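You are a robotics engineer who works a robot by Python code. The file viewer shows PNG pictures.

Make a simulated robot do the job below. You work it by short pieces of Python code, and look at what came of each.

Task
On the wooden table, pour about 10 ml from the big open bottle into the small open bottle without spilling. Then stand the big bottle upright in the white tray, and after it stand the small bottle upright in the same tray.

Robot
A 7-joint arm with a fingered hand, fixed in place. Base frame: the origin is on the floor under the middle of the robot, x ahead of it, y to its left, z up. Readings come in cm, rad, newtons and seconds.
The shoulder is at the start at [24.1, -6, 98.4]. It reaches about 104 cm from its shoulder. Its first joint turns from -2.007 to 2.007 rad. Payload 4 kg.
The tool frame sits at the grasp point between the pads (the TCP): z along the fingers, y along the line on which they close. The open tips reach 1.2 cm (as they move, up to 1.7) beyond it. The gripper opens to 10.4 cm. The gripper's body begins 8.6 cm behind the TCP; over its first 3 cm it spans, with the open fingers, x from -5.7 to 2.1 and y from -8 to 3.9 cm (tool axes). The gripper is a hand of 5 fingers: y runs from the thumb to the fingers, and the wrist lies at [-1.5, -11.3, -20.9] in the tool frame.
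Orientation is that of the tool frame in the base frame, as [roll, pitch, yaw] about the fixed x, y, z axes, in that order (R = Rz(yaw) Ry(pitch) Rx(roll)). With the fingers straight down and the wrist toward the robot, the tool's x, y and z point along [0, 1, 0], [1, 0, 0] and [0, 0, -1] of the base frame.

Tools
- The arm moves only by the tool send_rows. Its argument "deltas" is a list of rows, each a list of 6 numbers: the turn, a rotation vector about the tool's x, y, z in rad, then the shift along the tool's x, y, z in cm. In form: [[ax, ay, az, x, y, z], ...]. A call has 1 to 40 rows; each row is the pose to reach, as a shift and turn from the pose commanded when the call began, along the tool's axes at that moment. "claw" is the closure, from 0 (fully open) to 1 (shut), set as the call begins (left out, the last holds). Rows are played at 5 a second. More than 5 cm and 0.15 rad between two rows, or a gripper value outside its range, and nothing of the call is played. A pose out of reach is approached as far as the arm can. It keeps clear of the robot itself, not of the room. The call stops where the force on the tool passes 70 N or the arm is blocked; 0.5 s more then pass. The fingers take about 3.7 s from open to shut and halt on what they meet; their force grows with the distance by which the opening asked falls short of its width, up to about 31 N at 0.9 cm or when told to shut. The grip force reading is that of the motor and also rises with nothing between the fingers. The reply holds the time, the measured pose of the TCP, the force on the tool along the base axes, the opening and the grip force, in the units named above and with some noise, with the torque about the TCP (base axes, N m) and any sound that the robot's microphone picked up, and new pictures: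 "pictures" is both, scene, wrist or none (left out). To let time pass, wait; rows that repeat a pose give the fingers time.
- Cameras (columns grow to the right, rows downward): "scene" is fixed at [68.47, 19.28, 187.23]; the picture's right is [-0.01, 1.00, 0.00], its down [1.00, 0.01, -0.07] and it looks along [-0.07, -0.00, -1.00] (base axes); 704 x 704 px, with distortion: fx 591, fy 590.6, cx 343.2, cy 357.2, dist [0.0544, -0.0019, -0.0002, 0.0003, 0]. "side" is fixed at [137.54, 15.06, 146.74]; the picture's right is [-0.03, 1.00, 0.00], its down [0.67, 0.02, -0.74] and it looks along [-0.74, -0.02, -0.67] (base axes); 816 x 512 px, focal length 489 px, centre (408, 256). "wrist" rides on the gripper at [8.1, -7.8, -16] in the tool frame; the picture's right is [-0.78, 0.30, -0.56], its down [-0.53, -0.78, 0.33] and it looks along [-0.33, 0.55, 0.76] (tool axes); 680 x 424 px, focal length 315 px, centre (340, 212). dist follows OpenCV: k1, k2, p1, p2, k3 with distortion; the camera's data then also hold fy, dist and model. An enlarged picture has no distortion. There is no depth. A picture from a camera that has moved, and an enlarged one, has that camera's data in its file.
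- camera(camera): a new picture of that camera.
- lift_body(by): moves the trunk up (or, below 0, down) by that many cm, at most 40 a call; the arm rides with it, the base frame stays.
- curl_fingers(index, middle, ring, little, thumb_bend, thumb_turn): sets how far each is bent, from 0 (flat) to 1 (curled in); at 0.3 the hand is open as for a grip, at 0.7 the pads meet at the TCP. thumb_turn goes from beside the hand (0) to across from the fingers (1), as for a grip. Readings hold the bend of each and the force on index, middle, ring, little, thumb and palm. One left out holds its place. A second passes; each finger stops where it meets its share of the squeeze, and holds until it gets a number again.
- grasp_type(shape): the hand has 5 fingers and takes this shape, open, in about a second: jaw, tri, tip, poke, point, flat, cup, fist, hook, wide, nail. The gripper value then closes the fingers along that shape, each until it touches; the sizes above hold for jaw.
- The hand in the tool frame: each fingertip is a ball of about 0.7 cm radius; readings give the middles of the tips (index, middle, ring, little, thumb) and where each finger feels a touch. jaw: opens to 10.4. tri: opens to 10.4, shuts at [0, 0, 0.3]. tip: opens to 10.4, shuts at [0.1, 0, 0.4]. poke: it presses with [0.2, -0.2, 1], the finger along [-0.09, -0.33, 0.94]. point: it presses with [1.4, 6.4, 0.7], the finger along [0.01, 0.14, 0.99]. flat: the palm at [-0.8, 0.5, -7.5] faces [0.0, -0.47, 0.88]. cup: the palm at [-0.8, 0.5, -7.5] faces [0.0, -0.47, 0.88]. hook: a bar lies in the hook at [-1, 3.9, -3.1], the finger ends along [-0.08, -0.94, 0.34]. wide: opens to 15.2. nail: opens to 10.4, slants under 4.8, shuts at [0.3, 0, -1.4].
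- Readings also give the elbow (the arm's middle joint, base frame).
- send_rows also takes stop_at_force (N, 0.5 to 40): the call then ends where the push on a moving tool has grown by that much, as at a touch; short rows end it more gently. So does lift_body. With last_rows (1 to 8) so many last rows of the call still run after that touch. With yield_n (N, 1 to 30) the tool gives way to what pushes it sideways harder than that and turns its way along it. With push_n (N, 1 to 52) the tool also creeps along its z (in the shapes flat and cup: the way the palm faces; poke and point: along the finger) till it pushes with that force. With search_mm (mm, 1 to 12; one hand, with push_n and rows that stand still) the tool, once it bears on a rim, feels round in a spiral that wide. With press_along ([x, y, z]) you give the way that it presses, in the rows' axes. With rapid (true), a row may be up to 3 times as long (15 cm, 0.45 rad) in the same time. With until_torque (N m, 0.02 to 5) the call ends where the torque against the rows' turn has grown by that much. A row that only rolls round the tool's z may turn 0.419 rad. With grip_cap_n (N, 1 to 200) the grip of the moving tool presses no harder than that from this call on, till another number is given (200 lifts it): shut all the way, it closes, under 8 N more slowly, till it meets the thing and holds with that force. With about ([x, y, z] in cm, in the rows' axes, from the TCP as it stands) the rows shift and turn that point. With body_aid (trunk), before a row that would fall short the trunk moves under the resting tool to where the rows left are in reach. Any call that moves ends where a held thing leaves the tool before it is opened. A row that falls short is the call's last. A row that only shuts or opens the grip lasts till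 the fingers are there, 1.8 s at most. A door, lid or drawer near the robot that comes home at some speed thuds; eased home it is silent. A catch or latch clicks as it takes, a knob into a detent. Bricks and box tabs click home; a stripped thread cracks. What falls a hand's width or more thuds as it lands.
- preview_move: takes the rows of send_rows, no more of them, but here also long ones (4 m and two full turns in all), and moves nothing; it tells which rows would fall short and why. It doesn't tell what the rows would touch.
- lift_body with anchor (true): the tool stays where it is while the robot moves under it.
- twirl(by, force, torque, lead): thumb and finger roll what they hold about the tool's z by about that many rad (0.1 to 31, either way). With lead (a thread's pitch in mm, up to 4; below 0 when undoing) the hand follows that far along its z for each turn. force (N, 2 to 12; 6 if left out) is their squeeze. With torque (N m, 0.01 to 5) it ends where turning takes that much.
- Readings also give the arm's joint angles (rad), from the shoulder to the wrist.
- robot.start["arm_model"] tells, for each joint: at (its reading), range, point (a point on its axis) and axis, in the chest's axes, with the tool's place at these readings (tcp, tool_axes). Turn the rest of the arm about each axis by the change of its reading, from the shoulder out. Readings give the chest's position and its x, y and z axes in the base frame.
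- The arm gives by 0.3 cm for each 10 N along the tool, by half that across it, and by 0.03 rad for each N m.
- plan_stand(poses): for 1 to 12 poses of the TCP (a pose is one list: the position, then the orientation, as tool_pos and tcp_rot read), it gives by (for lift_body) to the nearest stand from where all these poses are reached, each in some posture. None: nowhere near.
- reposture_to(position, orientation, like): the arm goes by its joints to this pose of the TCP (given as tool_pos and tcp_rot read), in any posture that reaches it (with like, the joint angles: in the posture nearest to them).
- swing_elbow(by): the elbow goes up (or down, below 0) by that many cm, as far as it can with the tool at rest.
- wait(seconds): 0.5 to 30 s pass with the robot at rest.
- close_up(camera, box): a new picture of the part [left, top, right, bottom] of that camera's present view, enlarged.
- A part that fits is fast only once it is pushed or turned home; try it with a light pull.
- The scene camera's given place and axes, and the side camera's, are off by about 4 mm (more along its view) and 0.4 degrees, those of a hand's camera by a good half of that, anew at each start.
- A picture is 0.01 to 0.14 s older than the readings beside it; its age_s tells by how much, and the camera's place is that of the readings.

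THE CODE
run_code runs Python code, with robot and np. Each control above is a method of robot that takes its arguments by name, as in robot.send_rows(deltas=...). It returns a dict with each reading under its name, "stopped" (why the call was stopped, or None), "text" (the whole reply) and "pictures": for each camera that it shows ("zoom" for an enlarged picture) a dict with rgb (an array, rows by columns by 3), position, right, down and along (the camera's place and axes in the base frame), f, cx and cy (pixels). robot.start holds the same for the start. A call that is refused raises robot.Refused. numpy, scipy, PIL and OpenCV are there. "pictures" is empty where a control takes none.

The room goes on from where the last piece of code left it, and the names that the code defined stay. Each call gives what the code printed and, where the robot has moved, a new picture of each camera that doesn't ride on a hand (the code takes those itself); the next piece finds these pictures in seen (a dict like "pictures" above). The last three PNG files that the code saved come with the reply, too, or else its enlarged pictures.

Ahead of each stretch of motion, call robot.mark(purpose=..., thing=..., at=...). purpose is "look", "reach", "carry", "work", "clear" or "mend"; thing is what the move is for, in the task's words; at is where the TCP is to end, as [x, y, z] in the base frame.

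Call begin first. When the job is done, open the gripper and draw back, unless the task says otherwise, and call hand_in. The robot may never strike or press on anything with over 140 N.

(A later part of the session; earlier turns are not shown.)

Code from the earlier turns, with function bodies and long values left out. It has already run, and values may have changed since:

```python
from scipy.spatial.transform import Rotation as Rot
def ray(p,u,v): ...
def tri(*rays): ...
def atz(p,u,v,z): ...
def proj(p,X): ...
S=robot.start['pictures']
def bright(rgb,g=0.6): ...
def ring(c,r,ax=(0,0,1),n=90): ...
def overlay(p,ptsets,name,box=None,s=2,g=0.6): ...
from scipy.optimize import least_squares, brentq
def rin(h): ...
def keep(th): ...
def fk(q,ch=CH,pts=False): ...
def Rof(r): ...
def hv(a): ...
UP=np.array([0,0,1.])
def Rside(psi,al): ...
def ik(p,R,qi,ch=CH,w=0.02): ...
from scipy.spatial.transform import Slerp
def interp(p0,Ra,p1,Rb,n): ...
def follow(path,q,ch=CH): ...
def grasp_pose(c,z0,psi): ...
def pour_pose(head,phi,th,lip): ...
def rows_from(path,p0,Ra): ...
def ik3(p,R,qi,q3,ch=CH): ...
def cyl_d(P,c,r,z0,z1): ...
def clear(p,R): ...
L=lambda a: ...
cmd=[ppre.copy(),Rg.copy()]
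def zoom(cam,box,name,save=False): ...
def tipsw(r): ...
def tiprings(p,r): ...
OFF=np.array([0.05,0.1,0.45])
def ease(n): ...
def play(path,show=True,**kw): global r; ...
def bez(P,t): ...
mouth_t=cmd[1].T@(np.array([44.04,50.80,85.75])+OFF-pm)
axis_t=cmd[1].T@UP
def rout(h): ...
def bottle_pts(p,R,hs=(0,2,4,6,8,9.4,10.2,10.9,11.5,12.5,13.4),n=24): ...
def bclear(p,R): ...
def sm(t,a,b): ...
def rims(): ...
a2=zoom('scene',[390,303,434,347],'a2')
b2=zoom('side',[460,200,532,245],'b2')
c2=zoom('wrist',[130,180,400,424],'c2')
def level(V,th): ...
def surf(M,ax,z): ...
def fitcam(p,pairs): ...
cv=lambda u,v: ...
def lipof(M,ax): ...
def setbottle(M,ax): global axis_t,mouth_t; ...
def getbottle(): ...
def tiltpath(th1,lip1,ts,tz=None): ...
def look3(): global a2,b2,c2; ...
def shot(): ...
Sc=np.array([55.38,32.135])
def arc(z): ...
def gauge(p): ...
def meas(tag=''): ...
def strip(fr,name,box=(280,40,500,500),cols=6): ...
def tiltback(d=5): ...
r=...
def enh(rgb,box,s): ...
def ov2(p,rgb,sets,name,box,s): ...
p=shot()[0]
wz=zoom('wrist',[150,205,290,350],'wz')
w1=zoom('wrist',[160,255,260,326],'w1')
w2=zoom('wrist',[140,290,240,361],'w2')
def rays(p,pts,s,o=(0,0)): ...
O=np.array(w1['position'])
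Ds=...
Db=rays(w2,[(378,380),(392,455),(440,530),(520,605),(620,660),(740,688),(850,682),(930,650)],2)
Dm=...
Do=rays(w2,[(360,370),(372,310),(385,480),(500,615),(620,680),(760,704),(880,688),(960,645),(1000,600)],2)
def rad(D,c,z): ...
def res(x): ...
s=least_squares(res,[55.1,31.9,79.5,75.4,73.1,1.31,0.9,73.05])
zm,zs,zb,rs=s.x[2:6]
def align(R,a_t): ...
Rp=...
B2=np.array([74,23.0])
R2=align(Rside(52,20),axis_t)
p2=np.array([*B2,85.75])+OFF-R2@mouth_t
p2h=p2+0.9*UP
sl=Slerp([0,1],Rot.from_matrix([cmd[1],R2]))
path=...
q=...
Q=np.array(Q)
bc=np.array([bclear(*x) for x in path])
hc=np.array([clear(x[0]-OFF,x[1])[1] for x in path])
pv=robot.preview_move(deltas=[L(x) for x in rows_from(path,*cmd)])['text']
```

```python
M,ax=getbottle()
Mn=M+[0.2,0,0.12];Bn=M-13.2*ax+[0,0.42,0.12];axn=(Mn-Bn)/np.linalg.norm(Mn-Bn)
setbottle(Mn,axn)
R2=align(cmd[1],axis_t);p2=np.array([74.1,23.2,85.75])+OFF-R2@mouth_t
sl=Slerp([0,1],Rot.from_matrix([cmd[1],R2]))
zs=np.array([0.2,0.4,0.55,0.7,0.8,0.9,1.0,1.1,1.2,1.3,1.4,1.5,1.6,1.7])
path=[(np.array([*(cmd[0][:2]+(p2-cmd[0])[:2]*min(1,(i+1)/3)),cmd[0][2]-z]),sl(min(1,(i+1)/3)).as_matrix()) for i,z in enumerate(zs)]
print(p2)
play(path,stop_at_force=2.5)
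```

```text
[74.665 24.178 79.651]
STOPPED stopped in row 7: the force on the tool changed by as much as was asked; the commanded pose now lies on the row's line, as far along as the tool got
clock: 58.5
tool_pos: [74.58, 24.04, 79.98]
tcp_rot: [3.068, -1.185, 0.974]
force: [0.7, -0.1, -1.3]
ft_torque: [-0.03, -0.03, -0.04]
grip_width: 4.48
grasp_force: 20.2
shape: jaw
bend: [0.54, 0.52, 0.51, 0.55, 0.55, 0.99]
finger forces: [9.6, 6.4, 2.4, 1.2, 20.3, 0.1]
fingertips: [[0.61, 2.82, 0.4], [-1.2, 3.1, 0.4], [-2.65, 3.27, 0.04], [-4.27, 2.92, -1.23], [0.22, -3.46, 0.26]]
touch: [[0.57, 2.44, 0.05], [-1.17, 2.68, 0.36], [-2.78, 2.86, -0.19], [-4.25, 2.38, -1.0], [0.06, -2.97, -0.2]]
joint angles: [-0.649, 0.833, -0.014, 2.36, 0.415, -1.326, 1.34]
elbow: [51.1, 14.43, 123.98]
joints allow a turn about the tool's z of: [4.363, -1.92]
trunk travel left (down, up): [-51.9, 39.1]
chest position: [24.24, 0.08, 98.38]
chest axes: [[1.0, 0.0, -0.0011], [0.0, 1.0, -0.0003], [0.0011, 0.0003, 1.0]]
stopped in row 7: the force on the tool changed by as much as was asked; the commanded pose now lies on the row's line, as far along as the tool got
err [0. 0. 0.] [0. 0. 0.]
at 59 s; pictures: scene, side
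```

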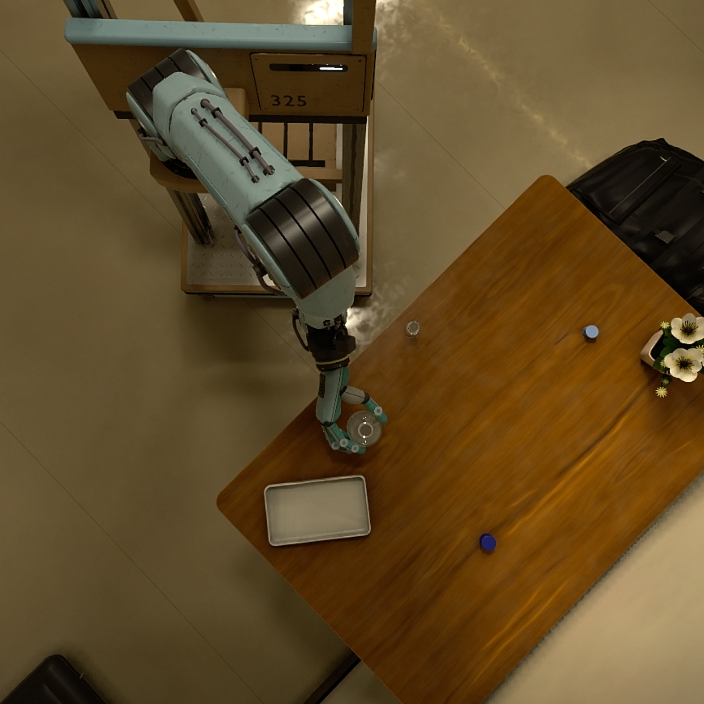

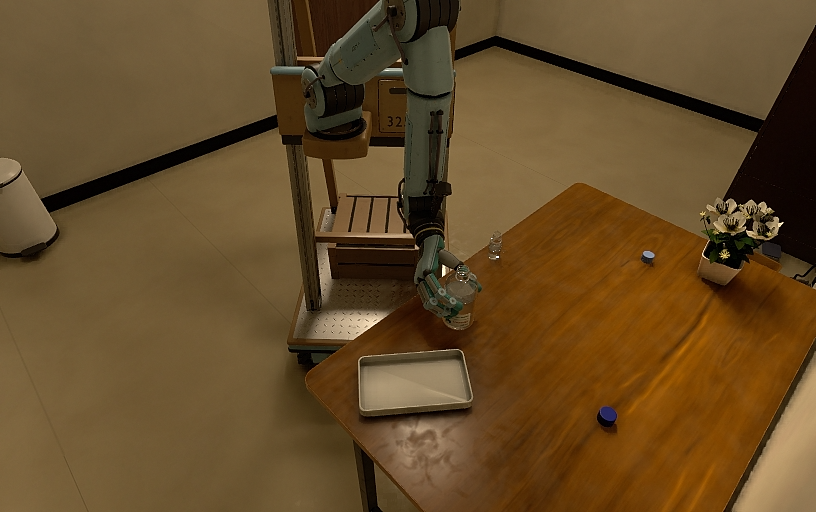

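```python
rel_pose=(cmd[0].copy(),cmd[1].copy())
robot.mark(purpose='clear',thing='big open bottle',at=L(cmd[0]))
play([(cmd[0]-0.05*UP,cmd[1])]*2,claw=0.0)
M,ax=getbottle()
u,v=proj(S['scene'],M-6*ax)[0];a=zoom('scene',[u-35,v-35,u+35,v+35],'a')
u,v=proj(S['side'],M-6.5*ax)[0];b=zoom('side',[u-60,v-48,u+60,v+48],'b')
B=np.array([74.1,23.2])
sets=[ring([*B,85.9],1.07,n=30),ring([*B,72.7],3.1,n=60),ring([*B,81.75],3.15,n=60)]
overlay(a,sets,'o1',None,1.4);overlay(b,sets,'o2',[200,0,620,512],2)
Rs1=Rside(40,40);psg=np.array([*Sc,72.4+2.9])+OFF
ppre=psg-5.5*Rs1[:,2]+3.5*UP
sl=Slerp([0,1],Rot.from_matrix([cmd[1],Rs1]))
path=[(bez([cmd[0],cmd[0]-7*hv(52)+7*UP,np.array([68,21,93]),np.array([56,30,91]),ppre],t),sl(sm(t,0.1,0.9)).as_matrix()) for t in ease(20)]
q=np.array(r['joint angles'])
for pp,R in path:
    q,e=ik(pp,R,q);print(pp,clear(pp-OFF,R),q,round(e,2))
print(robot.preview_move(deltas=[L(x) for x in rows_from(path,*cmd)])['text'])
```

```text
clock: 61.1
tool_pos: [74.6, 24.13, 79.95]
tcp_rot: [3.068, -1.187, 0.974]
force: [1.1, 0.2, 0.0]
ft_torque: [0.04, -0.01, -0.03]
grip_width: 9.47
grasp_force: 0.1
shape: jaw
bend: [0.31, 0.3, 0.3, 0.33, 0.35, 0.97]
finger forces: [0.0, 0.1, 0.0, 0.0, 0.0, 0.0]
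fingertips: [[0.66, 5.78, 0.34], [-1.11, 5.91, 0.44], [-2.84, 5.85, -0.02], [-4.16, 5.45, -1.76], [0.0, -5.97, 0.1]]
joint angles: [-0.649, 0.836, -0.014, 2.36, 0.414, -1.33, 1.342]
elbow: [51.19, 14.82, 124.27]
joints allow a turn about the tool's z of: [4.363, -1.92]
trunk travel left (down, up): [-51.9, 39.1]
chest position: [24.23, 0.08, 98.39]
chest axes: [[1.0, 0.0, -0.001], [0.0, 1.0, -0.0003], [0.001, 0.0003, 1.0]]
err [0.02 0.09 0.02] [ 0.002 -0.001  0.   ]
[74.456 23.883 80.133] [1.1, 11.2, 3.4] [-0.648  0.83  -0.014  2.368  0.412 -1.331  1.344] 0.0
[74.106 23.46  80.709] [1.3, 11.7, 4.0] [-0.646  0.813 -0.016  2.387  0.408 -1.332  1.345] 0.0
[73.568 22.875 81.604] [1.7, 12.4, 4.9] [-0.643  0.786 -0.018  2.416  0.403 -1.333  1.347] 0.0
[72.87  22.256 82.751] [1.7, 12.3, 6.0] [-0.641  0.751 -0.02   2.45   0.4   -1.332  1.347] 0.0
[72.023 21.732 84.065] [1.6, 12.2, 7.4] [-0.645  0.706 -0.019  2.485  0.408 -1.32   1.34 ] 0.0
[71.018 21.421 85.449] [1.9, 12.1, 8.8] [-0.656  0.651 -0.013  2.518  0.438 -1.29   1.321] 0.0
[69.829 21.407 86.794] [2.1, 11.9, 10.2] [-0.68   0.59  -0.001  2.545  0.497 -1.241  1.286] 0.0
[68.431 21.736 87.987] [2.7, 11.6, 11.5] [-0.716  0.526  0.016  2.563  0.589 -1.18   1.232] 0.0
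[66.813 22.402 88.926] [3.5, 11.2, 12.5] [-0.752  0.468  0.054  2.566  0.72  -1.118  1.15 ] 0.12
[64.991 23.354 89.527] [4.4, 10.5, 13.3] [-0.807  0.422  0.082  2.563  0.868 -1.069  1.064] 0.0
[63.017 24.499 89.739] [5.5, 9.8, 13.6] [-0.864  0.395  0.114  2.547  1.029 -1.039  0.973] 0.0
[60.975 25.718 89.546] [6.8, 9.1, 13.6] [-0.917  0.387  0.147  2.526  1.18  -1.032  0.894] 0.0
[58.972 26.888 88.974] [8.3, 8.5, 13.1] [-0.964  0.397  0.18   2.503  1.303 -1.044  0.842] 0.0
[57.121 27.897 88.088] [9.5, 7.6, 12.3] [-1.005  0.421  0.207  2.484  1.39  -1.065  0.822] 0.0
[55.522 28.67  86.986] [10.8, 6.9, 11.2] [-1.039  0.454  0.228  2.472  1.443 -1.089  0.832] 0.0
[54.237 29.179 85.792] [11.9, 6.4, 10.0] [-1.067  0.49   0.242  2.467  1.465 -1.112  0.862] 0.0
[53.291 29.446 84.642] [12.8, 6.1, 8.9] [-1.089  0.526  0.25   2.466  1.471 -1.131  0.9  ] 0.0
[52.665 29.537 83.676] [13.4, 5.9, 7.9] [-1.103  0.555  0.254  2.466  1.47  -1.144  0.933] 0.0
[52.315 29.538 83.022] [13.7, 5.8, 7.3] [-1.111  0.574  0.256  2.467  1.467 -1.152  0.955] 0.0
[52.202 29.527 82.785] [13.9, 5.7, 7.0] [-1.114  0.581  0.256  2.468  1.465 -1.155  0.963] 0.0
every row is in reach
fingertips at the last pose, as now bent (base frame): [[56.5, 25.6, 83.1], [55.8, 24.9, 81.7], [54.7, 24.0, 80.6], [52.7, 22.7, 80.7], [48.5, 34.3, 82.8]]
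at 64 s; pictures: scene, side, o1.png, o2.png
```

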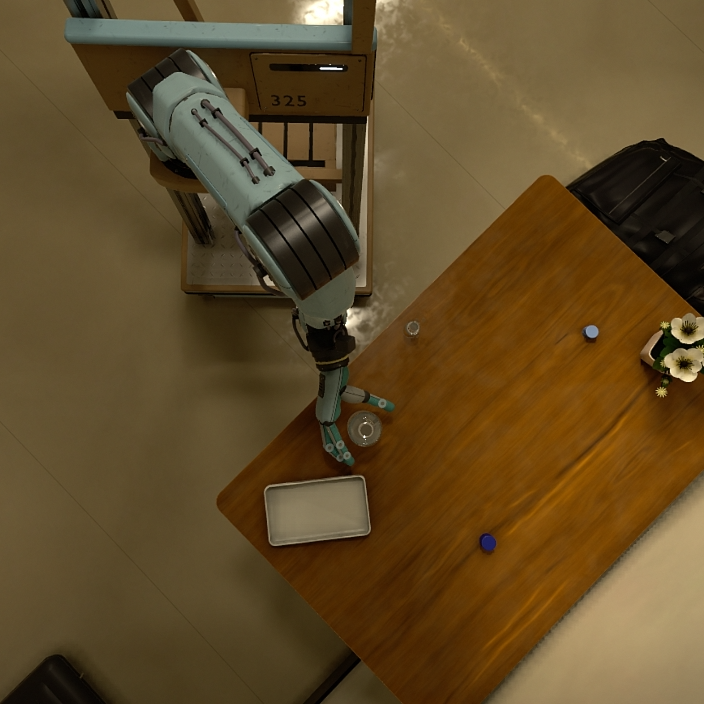

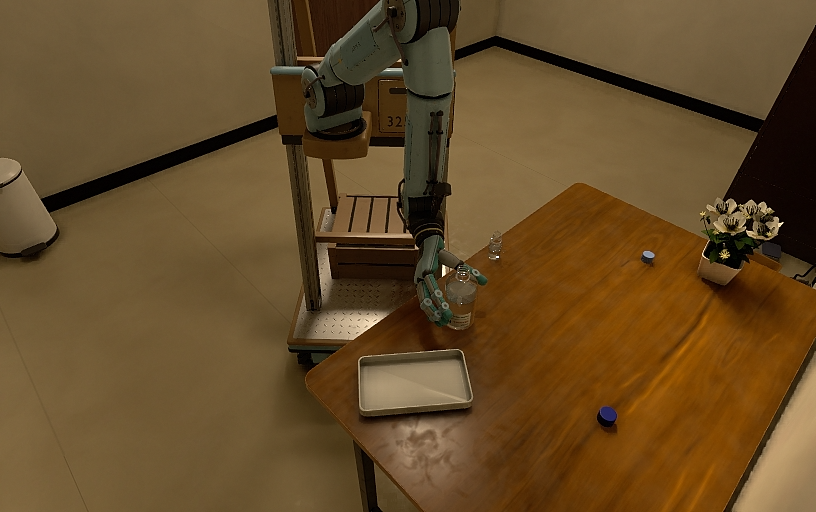

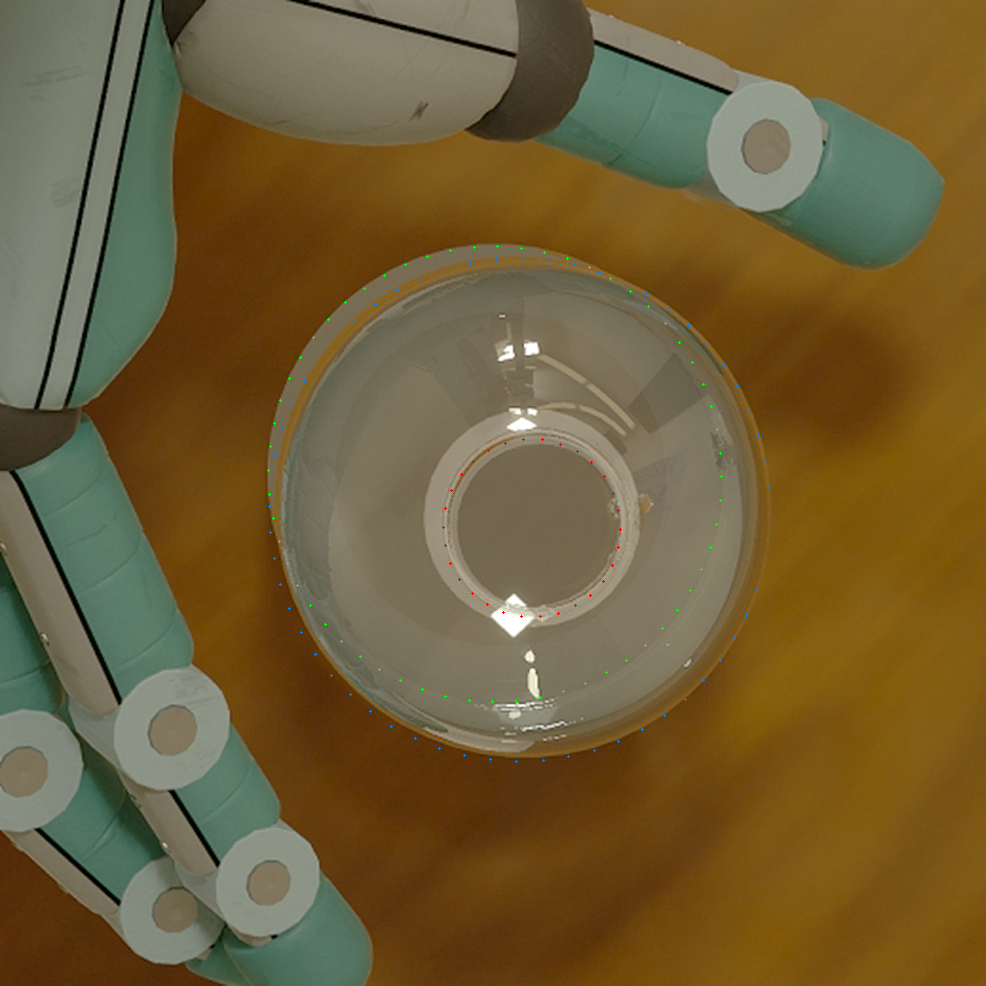

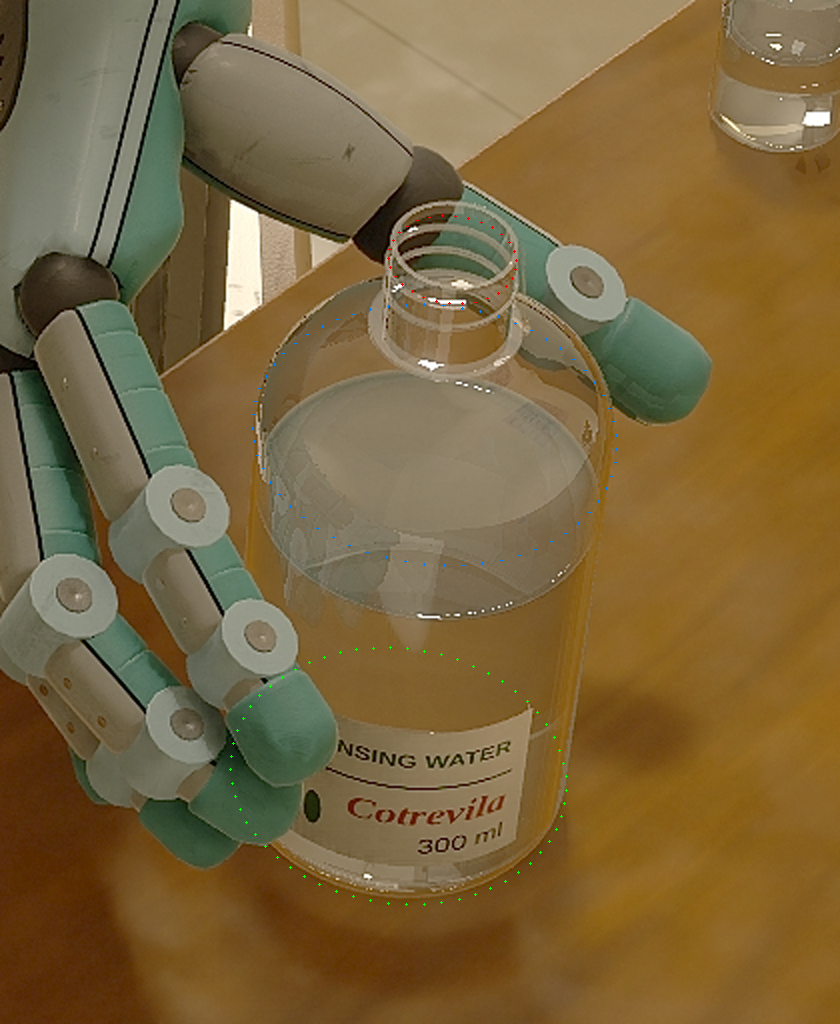

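```python
MB,e=tri(ray(a,535/1.4,525/1.4),ray(b,454/2+200,246/2));print(MB,e)
big_before=b;B=MB[:2].copy()
Rs1=Rside(35,40);psg=np.array([*Sc,72.4+2.9])+OFF
ppre=psg-5.5*Rs1[:,2]+3.5*UP
sl=Slerp([0,1],Rot.from_matrix([cmd[1],Rs1]))
path=[(bez([cmd[0],cmd[0]-6.5*hv(52)+7*UP,np.array([68.5,22,93]),np.array([56,31,91]),ppre],t),sl(sm(t,0.05,0.8)).as_matrix()) for t in ease(18)]
q=np.array(r['joint angles']);Q=[]
for pp,R in path:
    q,e=ik(pp,R,q);Q.append(q)
print(np.max(Q,0),[clear(pp-OFF,R)[0] for pp,R in path])
robot.mark(purpose='mend',thing='small open bottle, taken to pour the excess back',at=L(psg))
play(path,show=False)
r=robot.grasp_type(shape='tri');print(r['text'])
a=zoom('scene',[335,250,445,360],'a');overlay(a,[],'o1',None,1.4)
b=zoom('side',[420,165,540,270],'b');overlay(b,[],'o2',[130,0,690,512],2)
w=robot.camera(camera='wrist')['pictures']['wrist'];overlay(w,[],'o3',None,1.5)
```

```text
[74.063 23.225 86.165] [0.006, 0.006]
[-0.643  0.829  0.251  2.525  1.59  -1.012  1.345] [1.1, 1.4, 1.7, 1.6, 1.6, 1.7, 2.3, 3.3, 4.4, 5.7, 7.4, 9.0, 10.5, 11.9, 13.0, 13.8, 14.3, 14.4]
clock: 69.5
tool_pos: [52.0, 29.83, 82.79]
tcp_rot: [-3.139, -0.875, 0.611]
force: [-0.3, -0.5, 0.1]
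ft_torque: [0.04, 0.0, 0.03]
grip_width: 9.49
grasp_force: 0.1
shape: tri
bend: [0.32, 0.3, 0.93, 0.92, 0.35, 0.97]
finger forces: [0.0, 0.0, 0.0, 0.1, 0.0, 0.1]
fingertips: [[0.82, 5.8, 0.31], [-0.92, 5.92, 0.47], [-2.44, -0.72, -5.21], [-3.75, -0.88, -5.52], [0.0, -5.97, 0.1]]
joint angles: [-1.166, 0.59, 0.223, 2.416, 1.581, -1.154, 0.937]
elbow: [33.96, 18.84, 131.59]
trunk travel left (down, up): [-51.9, 39.1]
chest position: [24.21, 0.1, 98.36]
chest axes: [[1.0, 0.0, -0.0008], [0.0, 1.0, -0.0005], [0.0008, 0.0005, 1.0]]
at 72 s; pictures: scene, side, o1.png, o2.png, o3.png
```

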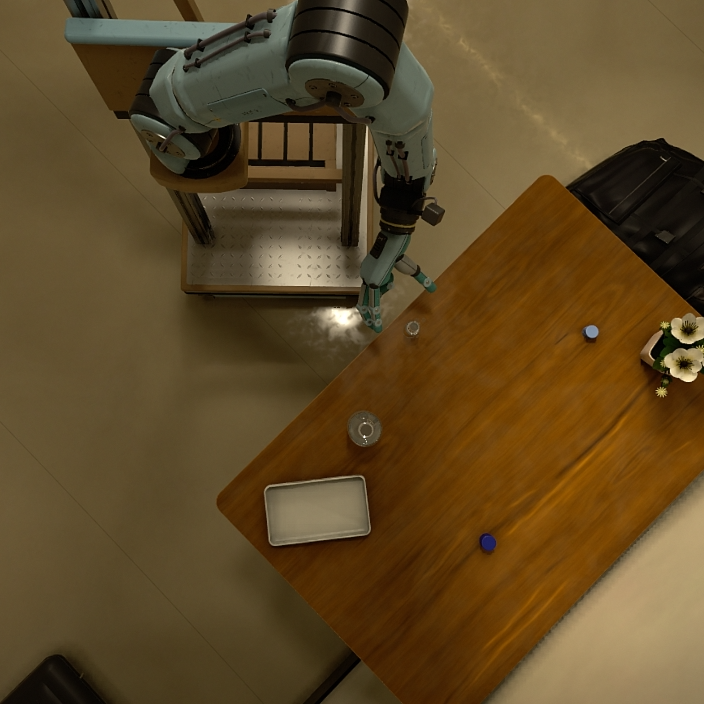

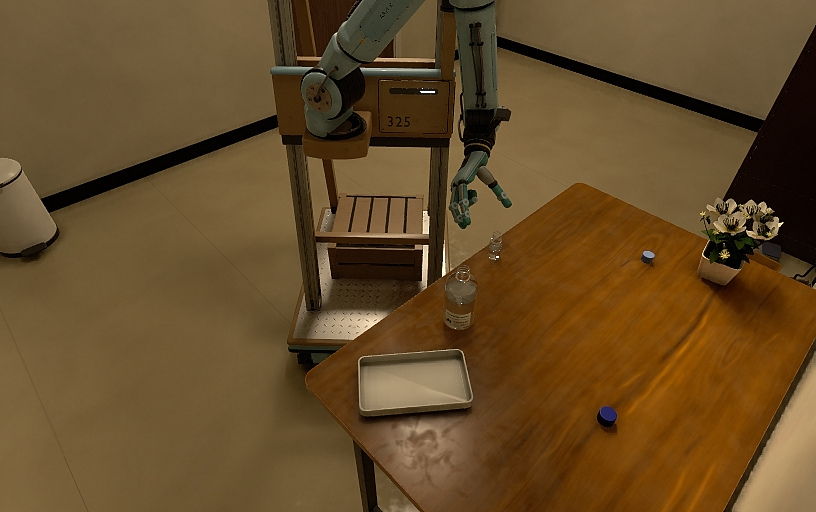

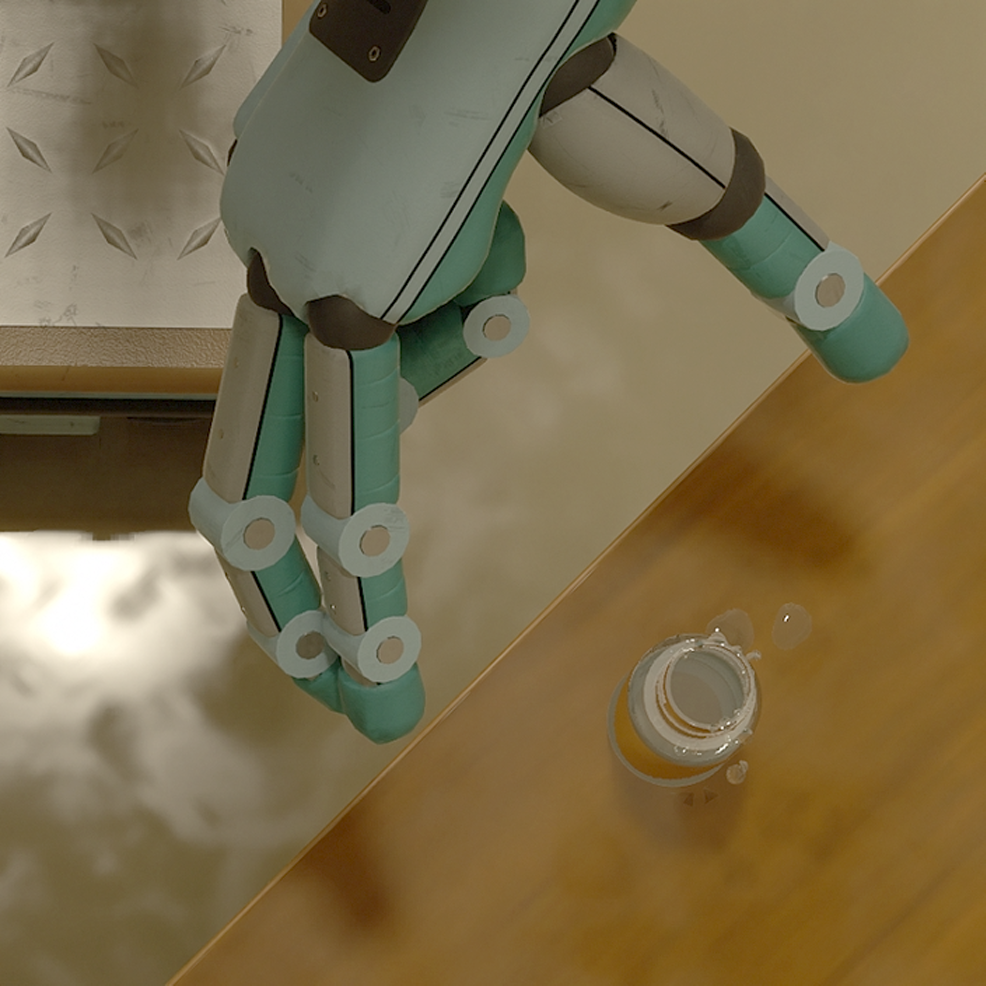

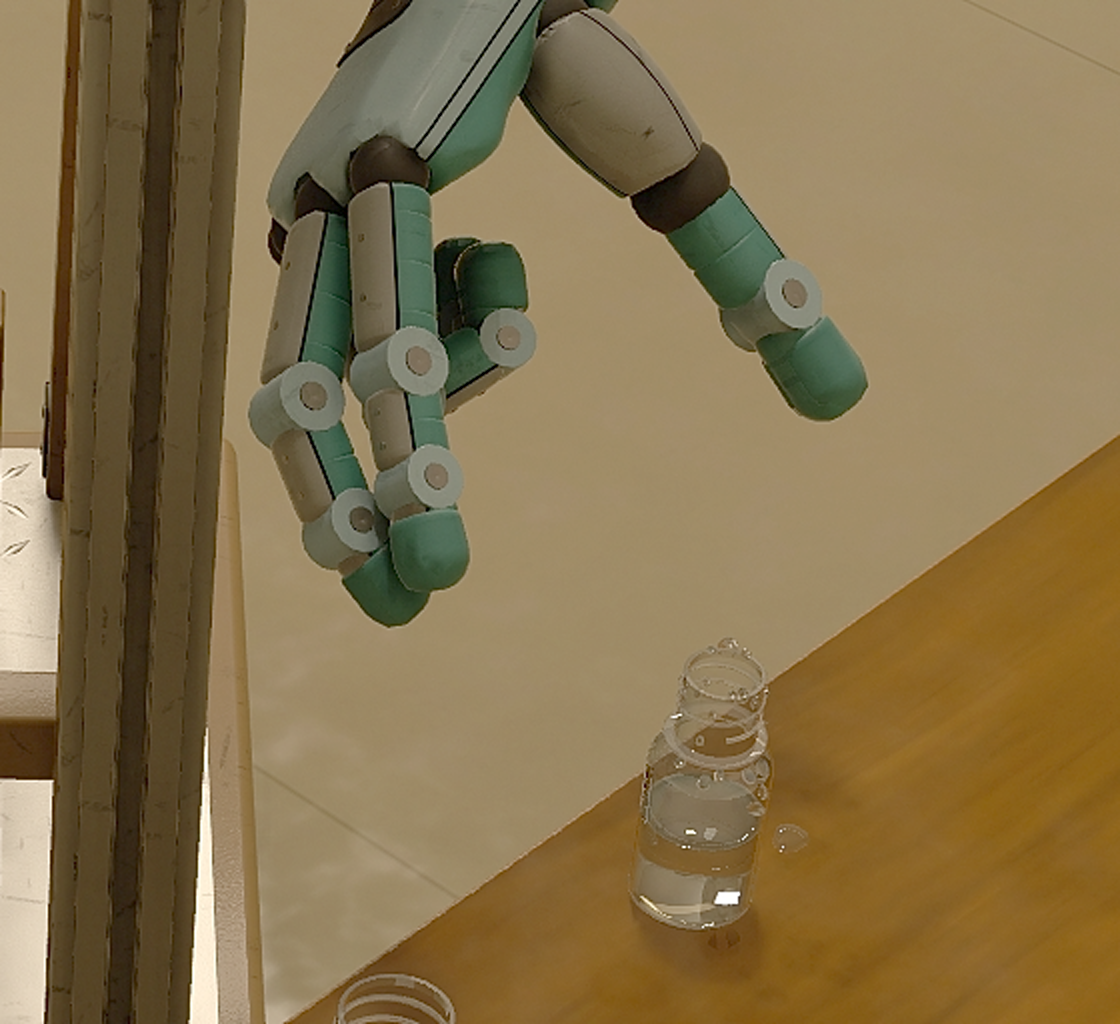

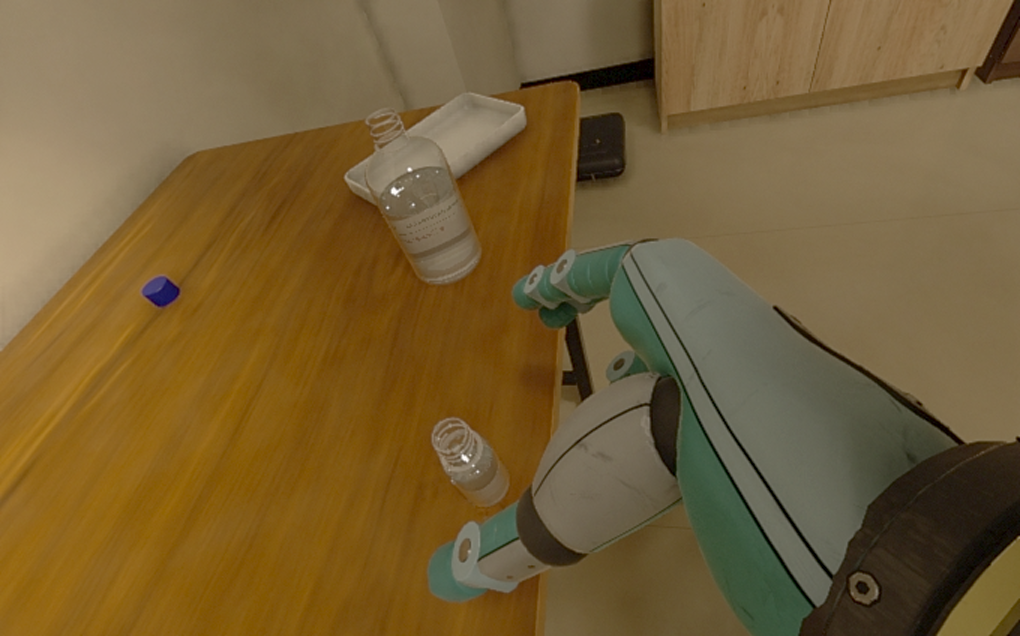

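```python
pm,Rm=np.array(r['tool_pos']),Rof(r)
for n,x,y,i in [('itip',(384,700),(429,551),0),('ttip',(862,335),(821,374),4),('rDIP',(497,328),(508,338),None)]:
    X,e=tri(ray(a,x[0]/1.4,x[1]/1.4),ray(b,y[0]/2+130,y[1]/2))
    print(n,Rm.T@(X+OFF-pm),e,None if i is None else tipsw(r)[i]-X)
HC=np.array([[0,-2.1,.3,.85],[0,-3.0,-1.7,1.0],[.2,-2.9,-3.2,.95],[.2,-2.9,-4.7,1.1],[.2,-2.2,-7,1.7],[.82,2.1,.4,.78],[.82,3.4,-.9,.85],[.8,4.2,-3.4,.95],[.8,3.2,-7.9,1.4],[-.92,2.1,.4,.78],[-.92,3.9,-.4,.85],[-1.1,5.4,-2.9,.95],
 [-2.44,-.72,-5.2,.75],[-2.5,-.2,-3.5,.9],[-2.8,2.5,-3.6,.95],[-4.6,1.5,-4.3,.85],[-3.9,-.6,-4.2,.8],[-4.8,2,-8.6,1.2],[-2,0,-10,3.5],[-1.5,-3.5,-12,3.8],[-1.5,-7.2,-15.3,4.2],[-1.5,-11.3,-20.9,5.3],[8.3,-8.3,-16.9,2.2]])
prof=np.array([(1.07,0),(1.15,-0.5),(1.15,-1.7),(1.3,-1.85),(1.3,-2.0),(2.0,-2.4),(2.7,-3.0),(3.05,-3.6),(3.15,-4.2),(3.15,-13.4)])
prof=np.vstack([np.linspace(prof[i],prof[i+1],20) for i in range(len(prof)-1)])
def dbig(P): 
    rz=np.c_[np.linalg.norm(P[:,:2]-MB[:2],axis=1),P[:,2]-MB[2]]
    return np.linalg.norm(rz[:,None]-prof[None],axis=2).min(1)
def los(P,rad,X,C):
    d=(C-X)/np.linalg.norm(C-X);t=np.clip((P-X)@d,0,None)
    return round(float((np.linalg.norm(P-X-np.outer(t,d),axis=1)-rad).min()),1)
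for al,hg in [(35,2.7),(40,2.4),(40,2.8),(50,2.5)]:
    R=Rside(0,al);print('pitch',al,hg,'table clr',((HC[:,:3]@R.T)[:,2]+hg-HC[:,3]).min().round(2))
    for phi in (30,45,60,75):
        head=85;T=Rot.from_rotvec(np.cross(UP,hv(head))*np.radians(82)).as_matrix();Rt=T@Rside(head-phi,al)
        lip=MB+[0,0,0.45]-0.2*hv(head);pp=lip-T@hv(head)*0.91-T@UP*(6.6-hg)
        P=HC[:,:3]@Rt.T+pp;d=dbig(P)-HC[:,3]
        print('   phi',phi,'clr',d.min().round(2),d.argmin(),'scene',los(P,HC[:,3],lip,S['scene']['position']),'side',los(P,HC[:,3],lip,S['side']['position']),los(P,HC[:,3],pp,S['side']['position']),'wrist',los(P[:-1],HC[:-1,3],lip,pp+Rt@[8.1,-7.8,-16]),pp+Rt@[8.1,-7.8,-16]-lip)
def rins(h):
    s=np.clip((np.asarray(h)-3.95)/0.75,0,1);return np.where(h<0.2,0,0.81+0.51*np.cos(s*np.pi/2))
gs=np.arange(-1.4,1.4,0.01);hs=np.arange(0.005,6.6,0.01);SX,SH=np.meshgrid(gs,hs);SW=2*np.sqrt(np.clip(rins(SH)**2-SX**2,0,None))*1e-4
def keeps(d,head=0):
    th=np.radians(d);return SW[(SH-6.6)*np.cos(th)-(SX-0.81)*np.sin(th)<head].sum()
print(SW.sum())
for d in range(64,92,2): print(d,[round(keeps(d,h),1) for h in (0,0.15,0.3)])
```

```text
itip [1.072 6.146 0.271] [0.041, 0.041] [-0.257  0.308  0.232]
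ttip [ 0.133 -5.937  0.116] [0.088, 0.088] [-0.049  0.071  0.358]
rDIP [-1.735  0.111 -3.634] [0.01, 0.01] None
pitch 35 2.7 table clr 0.55
   phi 30 clr 2.25 0 scene -0.8 side 1.6 0.1 wrist 3.2 [-9.968 12.108  5.953]
   phi 45 clr 1.84 0 scene 0.3 side 2.3 -0.0 wrist 3.1 [-10.443  12.563   3.021]
   phi 60 clr 1.42 1 scene 0.9 side 2.7 -0.5 wrist 3.0 [-10.137  12.954   0.059]
   phi 75 clr 0.65 1 scene 1.1 side 3.0 -0.3 wrist 2.8 [-9.07  13.255 -2.733]
pitch 40 2.4 table clr 0.66
   phi 30 clr 2.43 0 scene -0.5 side 1.5 0.1 wrist 3.1 [-9.218 12.588  4.796]
   phi 45 clr 2.02 0 scene 0.1 side 2.4 -0.0 wrist 3.0 [-9.405 12.986  2.086]
   phi 60 clr 1.42 1 scene 1.1 side 2.9 -0.6 wrist 2.9 [-8.879 13.317 -0.587]
   phi 75 clr 0.68 1 scene 1.1 side 2.9 -0.3 wrist 2.8 [-7.676 13.559 -3.042]
pitch 40 2.8 table clr 1.06
   phi 30 clr 2.23 0 scene -0.2 side 1.3 0.0 wrist 3.0 [-9.184 12.982  4.851]
   phi 45 clr 1.81 0 scene 0.3 side 2.2 -0.0 wrist 2.9 [-9.37  13.381  2.142]
   phi 60 clr 1.27 1 scene 0.7 side 2.5 -0.6 wrist 2.8 [-8.844 13.712 -0.531]
   phi 75 clr 0.51 1 scene 0.7 side 2.7 -0.3 wrist 2.6 [-7.642 13.953 -2.987]
pitch 50 2.5 table clr 0.82
   phi 30 clr 2.21 2 scene 0.4 side 0.9 -0.1 wrist 2.7 [-7.615 13.874  2.398]
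   phi 45 clr 1.83 2 scene 0.5 side 1.8 -0.0 wrist 2.5 [-7.194 14.154  0.156]
   phi 60 clr 1.13 1 scene 0.9 side 2.6 -0.6 wrist 2.4 [-6.205 14.358 -1.908]
   phi 75 clr 0.43 1 scene 0.6 side 2.4 -0.4 wrist 2.2 [-4.716 14.474 -3.654]
27.527960719247247
64 [np.float64(22.5), np.float64(23.7), np.float64(24.7)]
66 [np.float64(21.7), np.float64(23.0), np.float64(24.2)]
68 [np.float64(20.8), np.float64(22.2), np.float64(23.5)]
70 [np.float64(19.6), np.float64(21.3), np.float64(22.7)]
72 [np.float64(18.2), np.float64(20.1), np.float64(21.7)]
74 [np.float64(16.6), np.float64(18.6), np.float64(20.5)]
76 [np.float64(14.9), np.float64(16.9), np.float64(18.9)]
78 [np.float64(13.1), np.float64(15.1), np.float64(17.2)]
80 [np.float64(11.3), np.float64(13.3), np.float64(15.4)]
82 [np.float64(9.5), np.float64(11.5), np.float64(13.6)]
84 [np.float64(7.7), np.float64(9.7), np.float64(11.8)]
86 [np.float64(6.1), np.float64(7.9), np.float64(10.0)]
88 [np.float64(4.5), np.float64(6.3), np.float64(8.2)]
90 [np.float64(3.1), np.float64(4.7), np.float64(6.6)]
at 72 s; pictures: none, as the robot has not moved
```

```python
OFF=np.array([-0.1,0.15,0.33])
psg=np.array([*Sc,72.4+2.65])+OFF-0.2*hv(35)
path=[(bez([cmd[0],psg-2.5*Rs1[:,2]+0.7*UP,psg],t),Rs1) for t in ease(9)]
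play(path,claw=0.38)
a=zoom('scene',[375,295,445,365],'a');overlay(a,[],'o1',None,1.2)
if r['stopped'] is None and max(r['finger forces'])<0.6:
    play([(psg,Rs1)]*2,claw=1.0,grip_cap_n=9)
small=[ring([*Sc,79.0],0.91,n=30),ring([*Sc,72.57],1.41,n=40)]
a=zoom('scene',[375,295,445,365],'a');overlay(a,small,'o2',None,1.2)
b=zoom('side',[450,205,535,270],'b');overlay(b,small,'o3',[130,0,690,512],1.8)
```

```text
clock: 76.5
tool_pos: [55.23, 32.22, 75.35]
tcp_rot: [-3.14, -0.875, 0.614]
force: [-0.8, 0.5, 0.3]
ft_torque: [-0.03, 0.01, -0.03]
grip_width: 6.46
grasp_force: 0.1
shape: tri
bend: [0.45, 0.45, 0.95, 0.96, 0.45, 0.99]
finger forces: [0.0, 0.0, 0.1, 0.1, 0.0, 0.0]
fingertips: [[0.92, 3.88, 0.42], [-0.81, 3.99, 0.39], [-2.4, -0.69, -5.48], [-3.64, -0.76, -6.18], [0.07, -4.09, 0.33]]
joint angles: [-1.143, 0.81, 0.171, 2.29, 1.454, -1.15, 1.033]
elbow: [37.48, 24.4, 124.82]
joints allow a turn about the tool's z of: [4.887, -3.316]
trunk travel left (down, up): [-51.9, 39.1]
chest position: [24.21, 0.11, 98.36]
chest axes: [[1.0, 0.0, -0.0008], [0.0, 1.0, -0.0006], [0.0008, 0.0006, 1.0]]
err [ 0.114  0.05  -0.03 ] [ 0.002 -0.001  0.004]
clock: 79.3
tool_pos: [55.21, 32.25, 75.37]
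tcp_rot: [-3.14, -0.875, 0.613]
force: [-0.4, 0.4, 0.2]
mean force: [0.14, -0.03, 0.14]
ft_torque: [0.01, 0.02, 0.03]
grip_width: 2.0
grasp_force: 6.7
shape: tri
bend: [0.64, 0.62, 1.0, 1.0, 0.61, 1.0]
finger forces: [3.0, 4.0, 0.0, 0.0, 6.7, 0.0]
fingertips: [[0.85, 1.47, 0.35], [-0.89, 1.73, 0.38], [-2.48, -0.71, -6.32], [-3.63, -0.69, -6.84], [-0.01, -2.12, 0.35]]
touch: [[0.7, 1.04, 0.21], [-0.79, 1.17, 0.62], -, -, [-0.1, -1.57, 0.11]]
joint angles: [-1.143, 0.81, 0.173, 2.29, 1.456, -1.15, 1.033]
elbow: [37.48, 24.4, 124.82]
joints allow a turn about the tool's z of: [4.887, -3.316]
trunk travel left (down, up): [-51.9, 39.1]
chest position: [24.21, 0.11, 98.36]
chest axes: [[1.0, 0.0, -0.0008], [0.0, 1.0, -0.0006], [0.0008, 0.0006, 1.0]]
err [ 0.094  0.08  -0.01 ] [ 0.002 -0.001  0.003]
at 79 s; pictures: scene, side, o1.png, o2.png, o3.png
```

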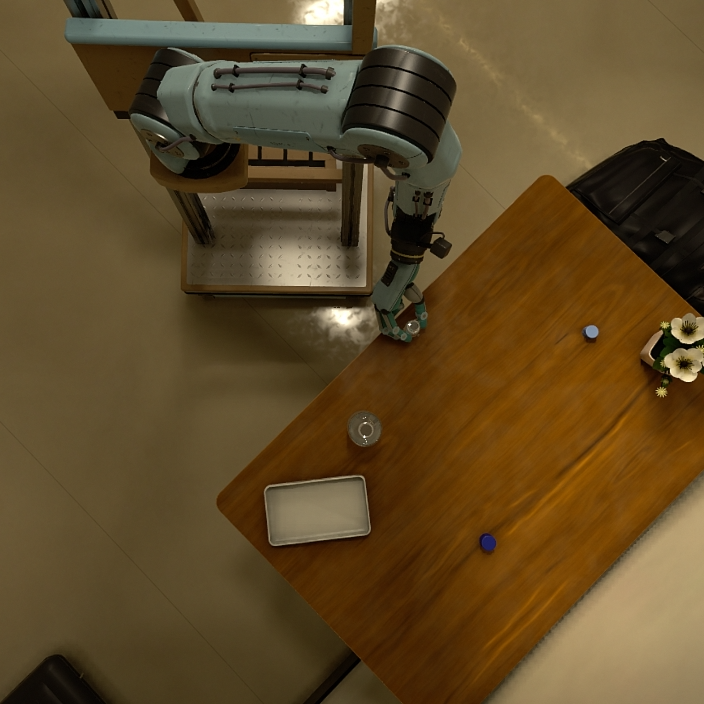

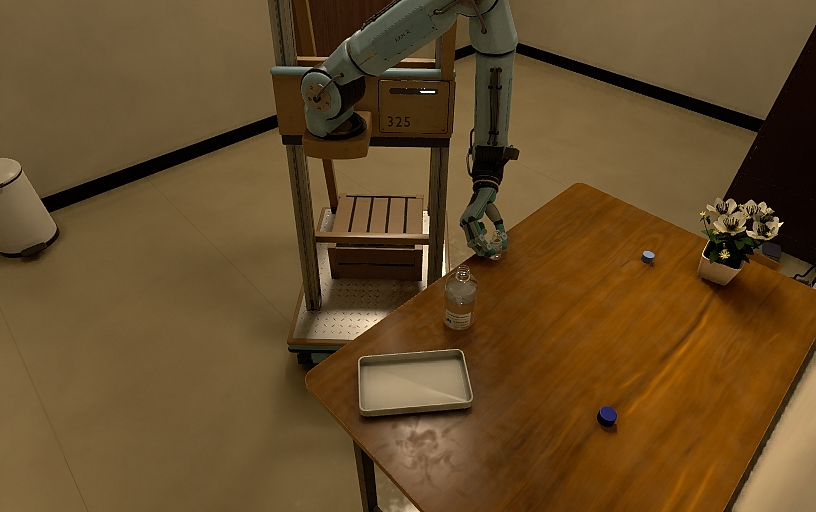

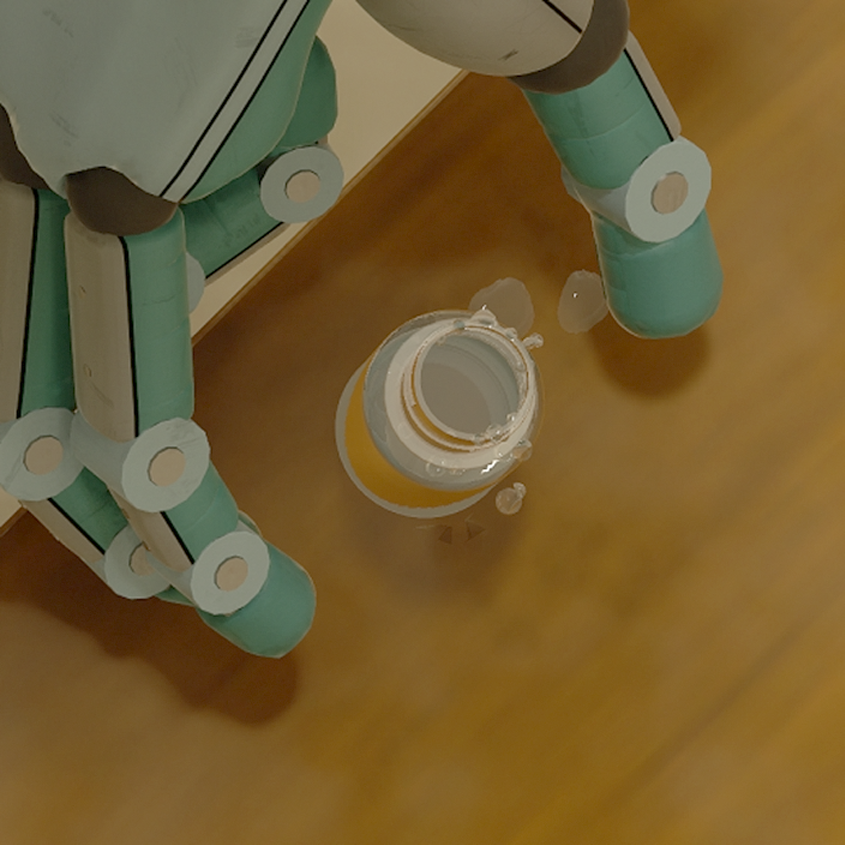

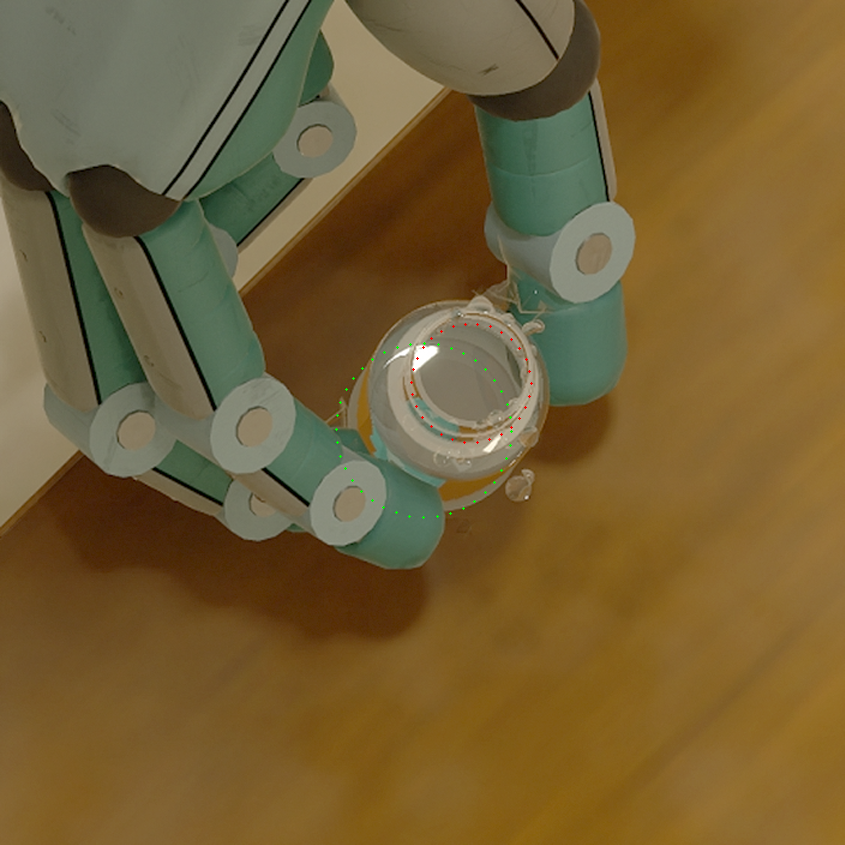

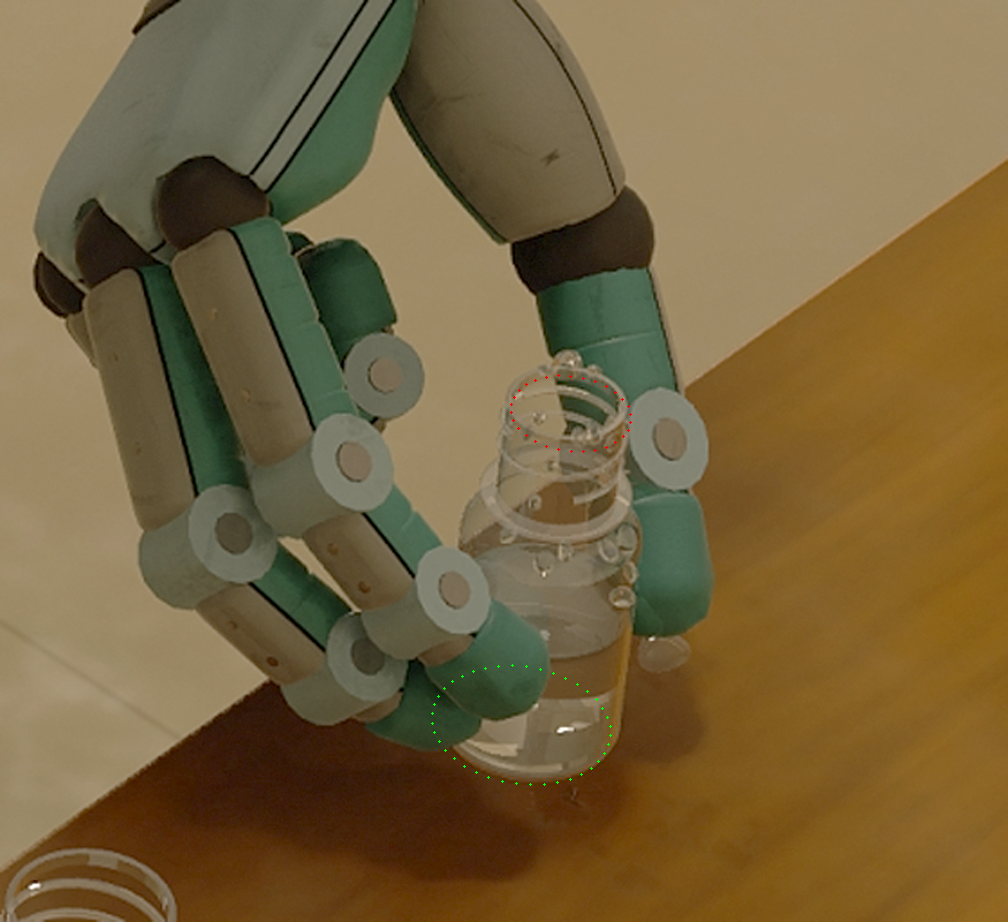

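```python
def lipof(M,ax):
    d=np.array([ax[0],ax[1],0]);d/=np.linalg.norm(d);th=np.arccos(ax[2])
    return M+0.91*(d*np.cos(th)-UP*np.sin(th)),d,np.degrees(th)
Mn=np.array([55.16,32.12,79.02]);axn=Mn-np.array([55.27,32.35,72.55]);axn/=np.linalg.norm(axn)
setbottle(Mn,axn);small_grip_z=cmd[0][2]
OFF=np.array([-0.15,0.05,0.05])
def small_pose(head,phi,th,lip):
    T=Rot.from_rotvec(np.cross(UP,hv(head))*np.radians(th)).as_matrix();Rt=T@align(Rside(head-phi,40),axis_t)
    return lip+OFF-T@hv(head)*0.91-Rt@mouth_t,Rt
def sclear(p,R):
    m=p-OFF+R@mouth_t;ax=R@axis_t
    P=np.vstack([ring(m-ax*d,rr,ax,24) for d,rr in [(0,.91),(.6,.99),(1.2,.99),(1.8,1.13),(2.6,1.42),(4,1.42),(5.3,1.42),(6.6,1.42)]])
    H=HC[:,:3]@R.T+p-OFF
    return round(float(dbig(P).min()),2),round(float((dbig(H)-HC[:,3]).min()),2)
p3,R3=small_pose(85,45,68,MB+[0,0,1.7]-0.25*hv(85))
sl=Slerp([0,1],Rot.from_matrix([cmd[1],R3]))
path=[(bez([cmd[0],cmd[0]+[0,0,9],p3+[-9,2,5],p3+[0,0,3],p3],t),sl(sm(t,0.15,1.15)/sm(1,0.15,1.15)).as_matrix()) for t in ease(28)]
q=np.array(r['joint angles']);Q=[]
for pp,R in path:
    q,e=ik(pp,R,q);Q.append(q)
sc=np.array([sclear(*x) for x in path]);print(np.max(Q,0),Q[-1],sc.T)
pv=robot.preview_move(deltas=[L(x) for x in rows_from(path,*cmd)])['text'];print(pv)
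def look4():
    global a2,b2,c2
    M,ax=getbottle()
    u,v=proj(S['scene'],MB-1.5*hv(85))[0];a2=zoom('scene',[u-36,v-36,u+36,v+36],'a2')
    u,v=proj(S['side'],MB-2*hv(85))[0];b2=zoom('side',[u-38,v-24,u+38,v+24],'b2')
    c2=zoom('wrist',[230,195,400,305],'c2')
    sets=[ring(M,.91,ax,24),ring(MB,1.07,n=30),ring(M-1.8*ax,1.13,ax,24),ring(M-6.43*ax,1.42,ax,24)]
    overlay(a2,sets,'o1',[0,150,704,560],1.8);overlay(b2,sets,'o2',None,1.6);overlay(c2,[],'o3',None,1.6)
if pv.startswith('every') and sc.min()>0.9:
    robot.mark(purpose='mend',thing='small open bottle, pour the excess back into the big open bottle',at=L(p3))
    play(path,grip_cap_n=10);look4()
```

```text
[-0.909  0.807  0.179  2.378  1.61  -1.063  1.028] [-0.929  0.685 -0.058  2.066  1.584 -1.335 -0.572] [[16.32 16.31 16.24 16.09 15.8  15.32 14.64 13.72 12.57 11.22  9.78  8.39  7.11  6.08  5.24  4.67  4.03  3.56  3.2   2.91  2.57  2.19  1.89  1.67
   1.49  1.28  1.16  1.12]
 [14.01 14.   13.94 13.79 13.51 13.07 12.42 11.63 10.71  9.75  8.86  8.2   7.46  6.4   5.55  5.    4.68  4.09  3.38  2.87  2.53  2.33  2.23  2.19
   2.18  2.17  2.15  2.13]]
every row is in reach
fingertips at the last pose, as now bent (base frame): [[75.4, 19.1, 88.0], [74.6, 17.6, 88.4], [68.8, 20.2, 92.0], [67.9, 19.5, 92.6], [72.4, 19.6, 85.8]]
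clock: 85.3
tool_pos: [73.85, 19.15, 87.53]
tcp_rot: [2.404, 0.17, 0.999]
force: [0.1, -0.9, 0.1]
ft_torque: [0.01, -0.04, -0.01]
grip_width: 1.87
grasp_force: 7.1
shape: tri
bend: [0.64, 0.62, 1.0, 1.0, 0.61, 1.0]
finger forces: [3.5, 4.4, 0.1, 0.1, 7.9, 0.1]
fingertips: [[0.88, 1.46, 0.4], [-0.79, 1.7, 0.44], [-2.45, -0.47, -6.47], [-3.65, -0.49, -7.11], [-0.01, -2.12, 0.35]]
touch: [[0.77, 1.0, 0.2], [-0.66, 1.19, 0.47], -, -, [-0.05, -1.53, 0.17]]
joint angles: [-0.93, 0.688, -0.061, 2.059, 1.581, -1.335, -0.576]
elbow: [42.49, 18.03, 129.02]
joints allow a turn about the tool's z of: [4.712, -5.061]
trunk travel left (down, up): [-51.9, 39.1]
chest position: [24.23, 0.1, 98.38]
chest axes: [[1.0, 0.0, -0.001], [0.0, 1.0, -0.0005], [0.001, 0.0005, 1.0]]
err [0.286 0.217 0.035] [ 0.    -0.     0.004]
at 86 s; pictures: scene, side, o1.png, o2.png, o3.png
```

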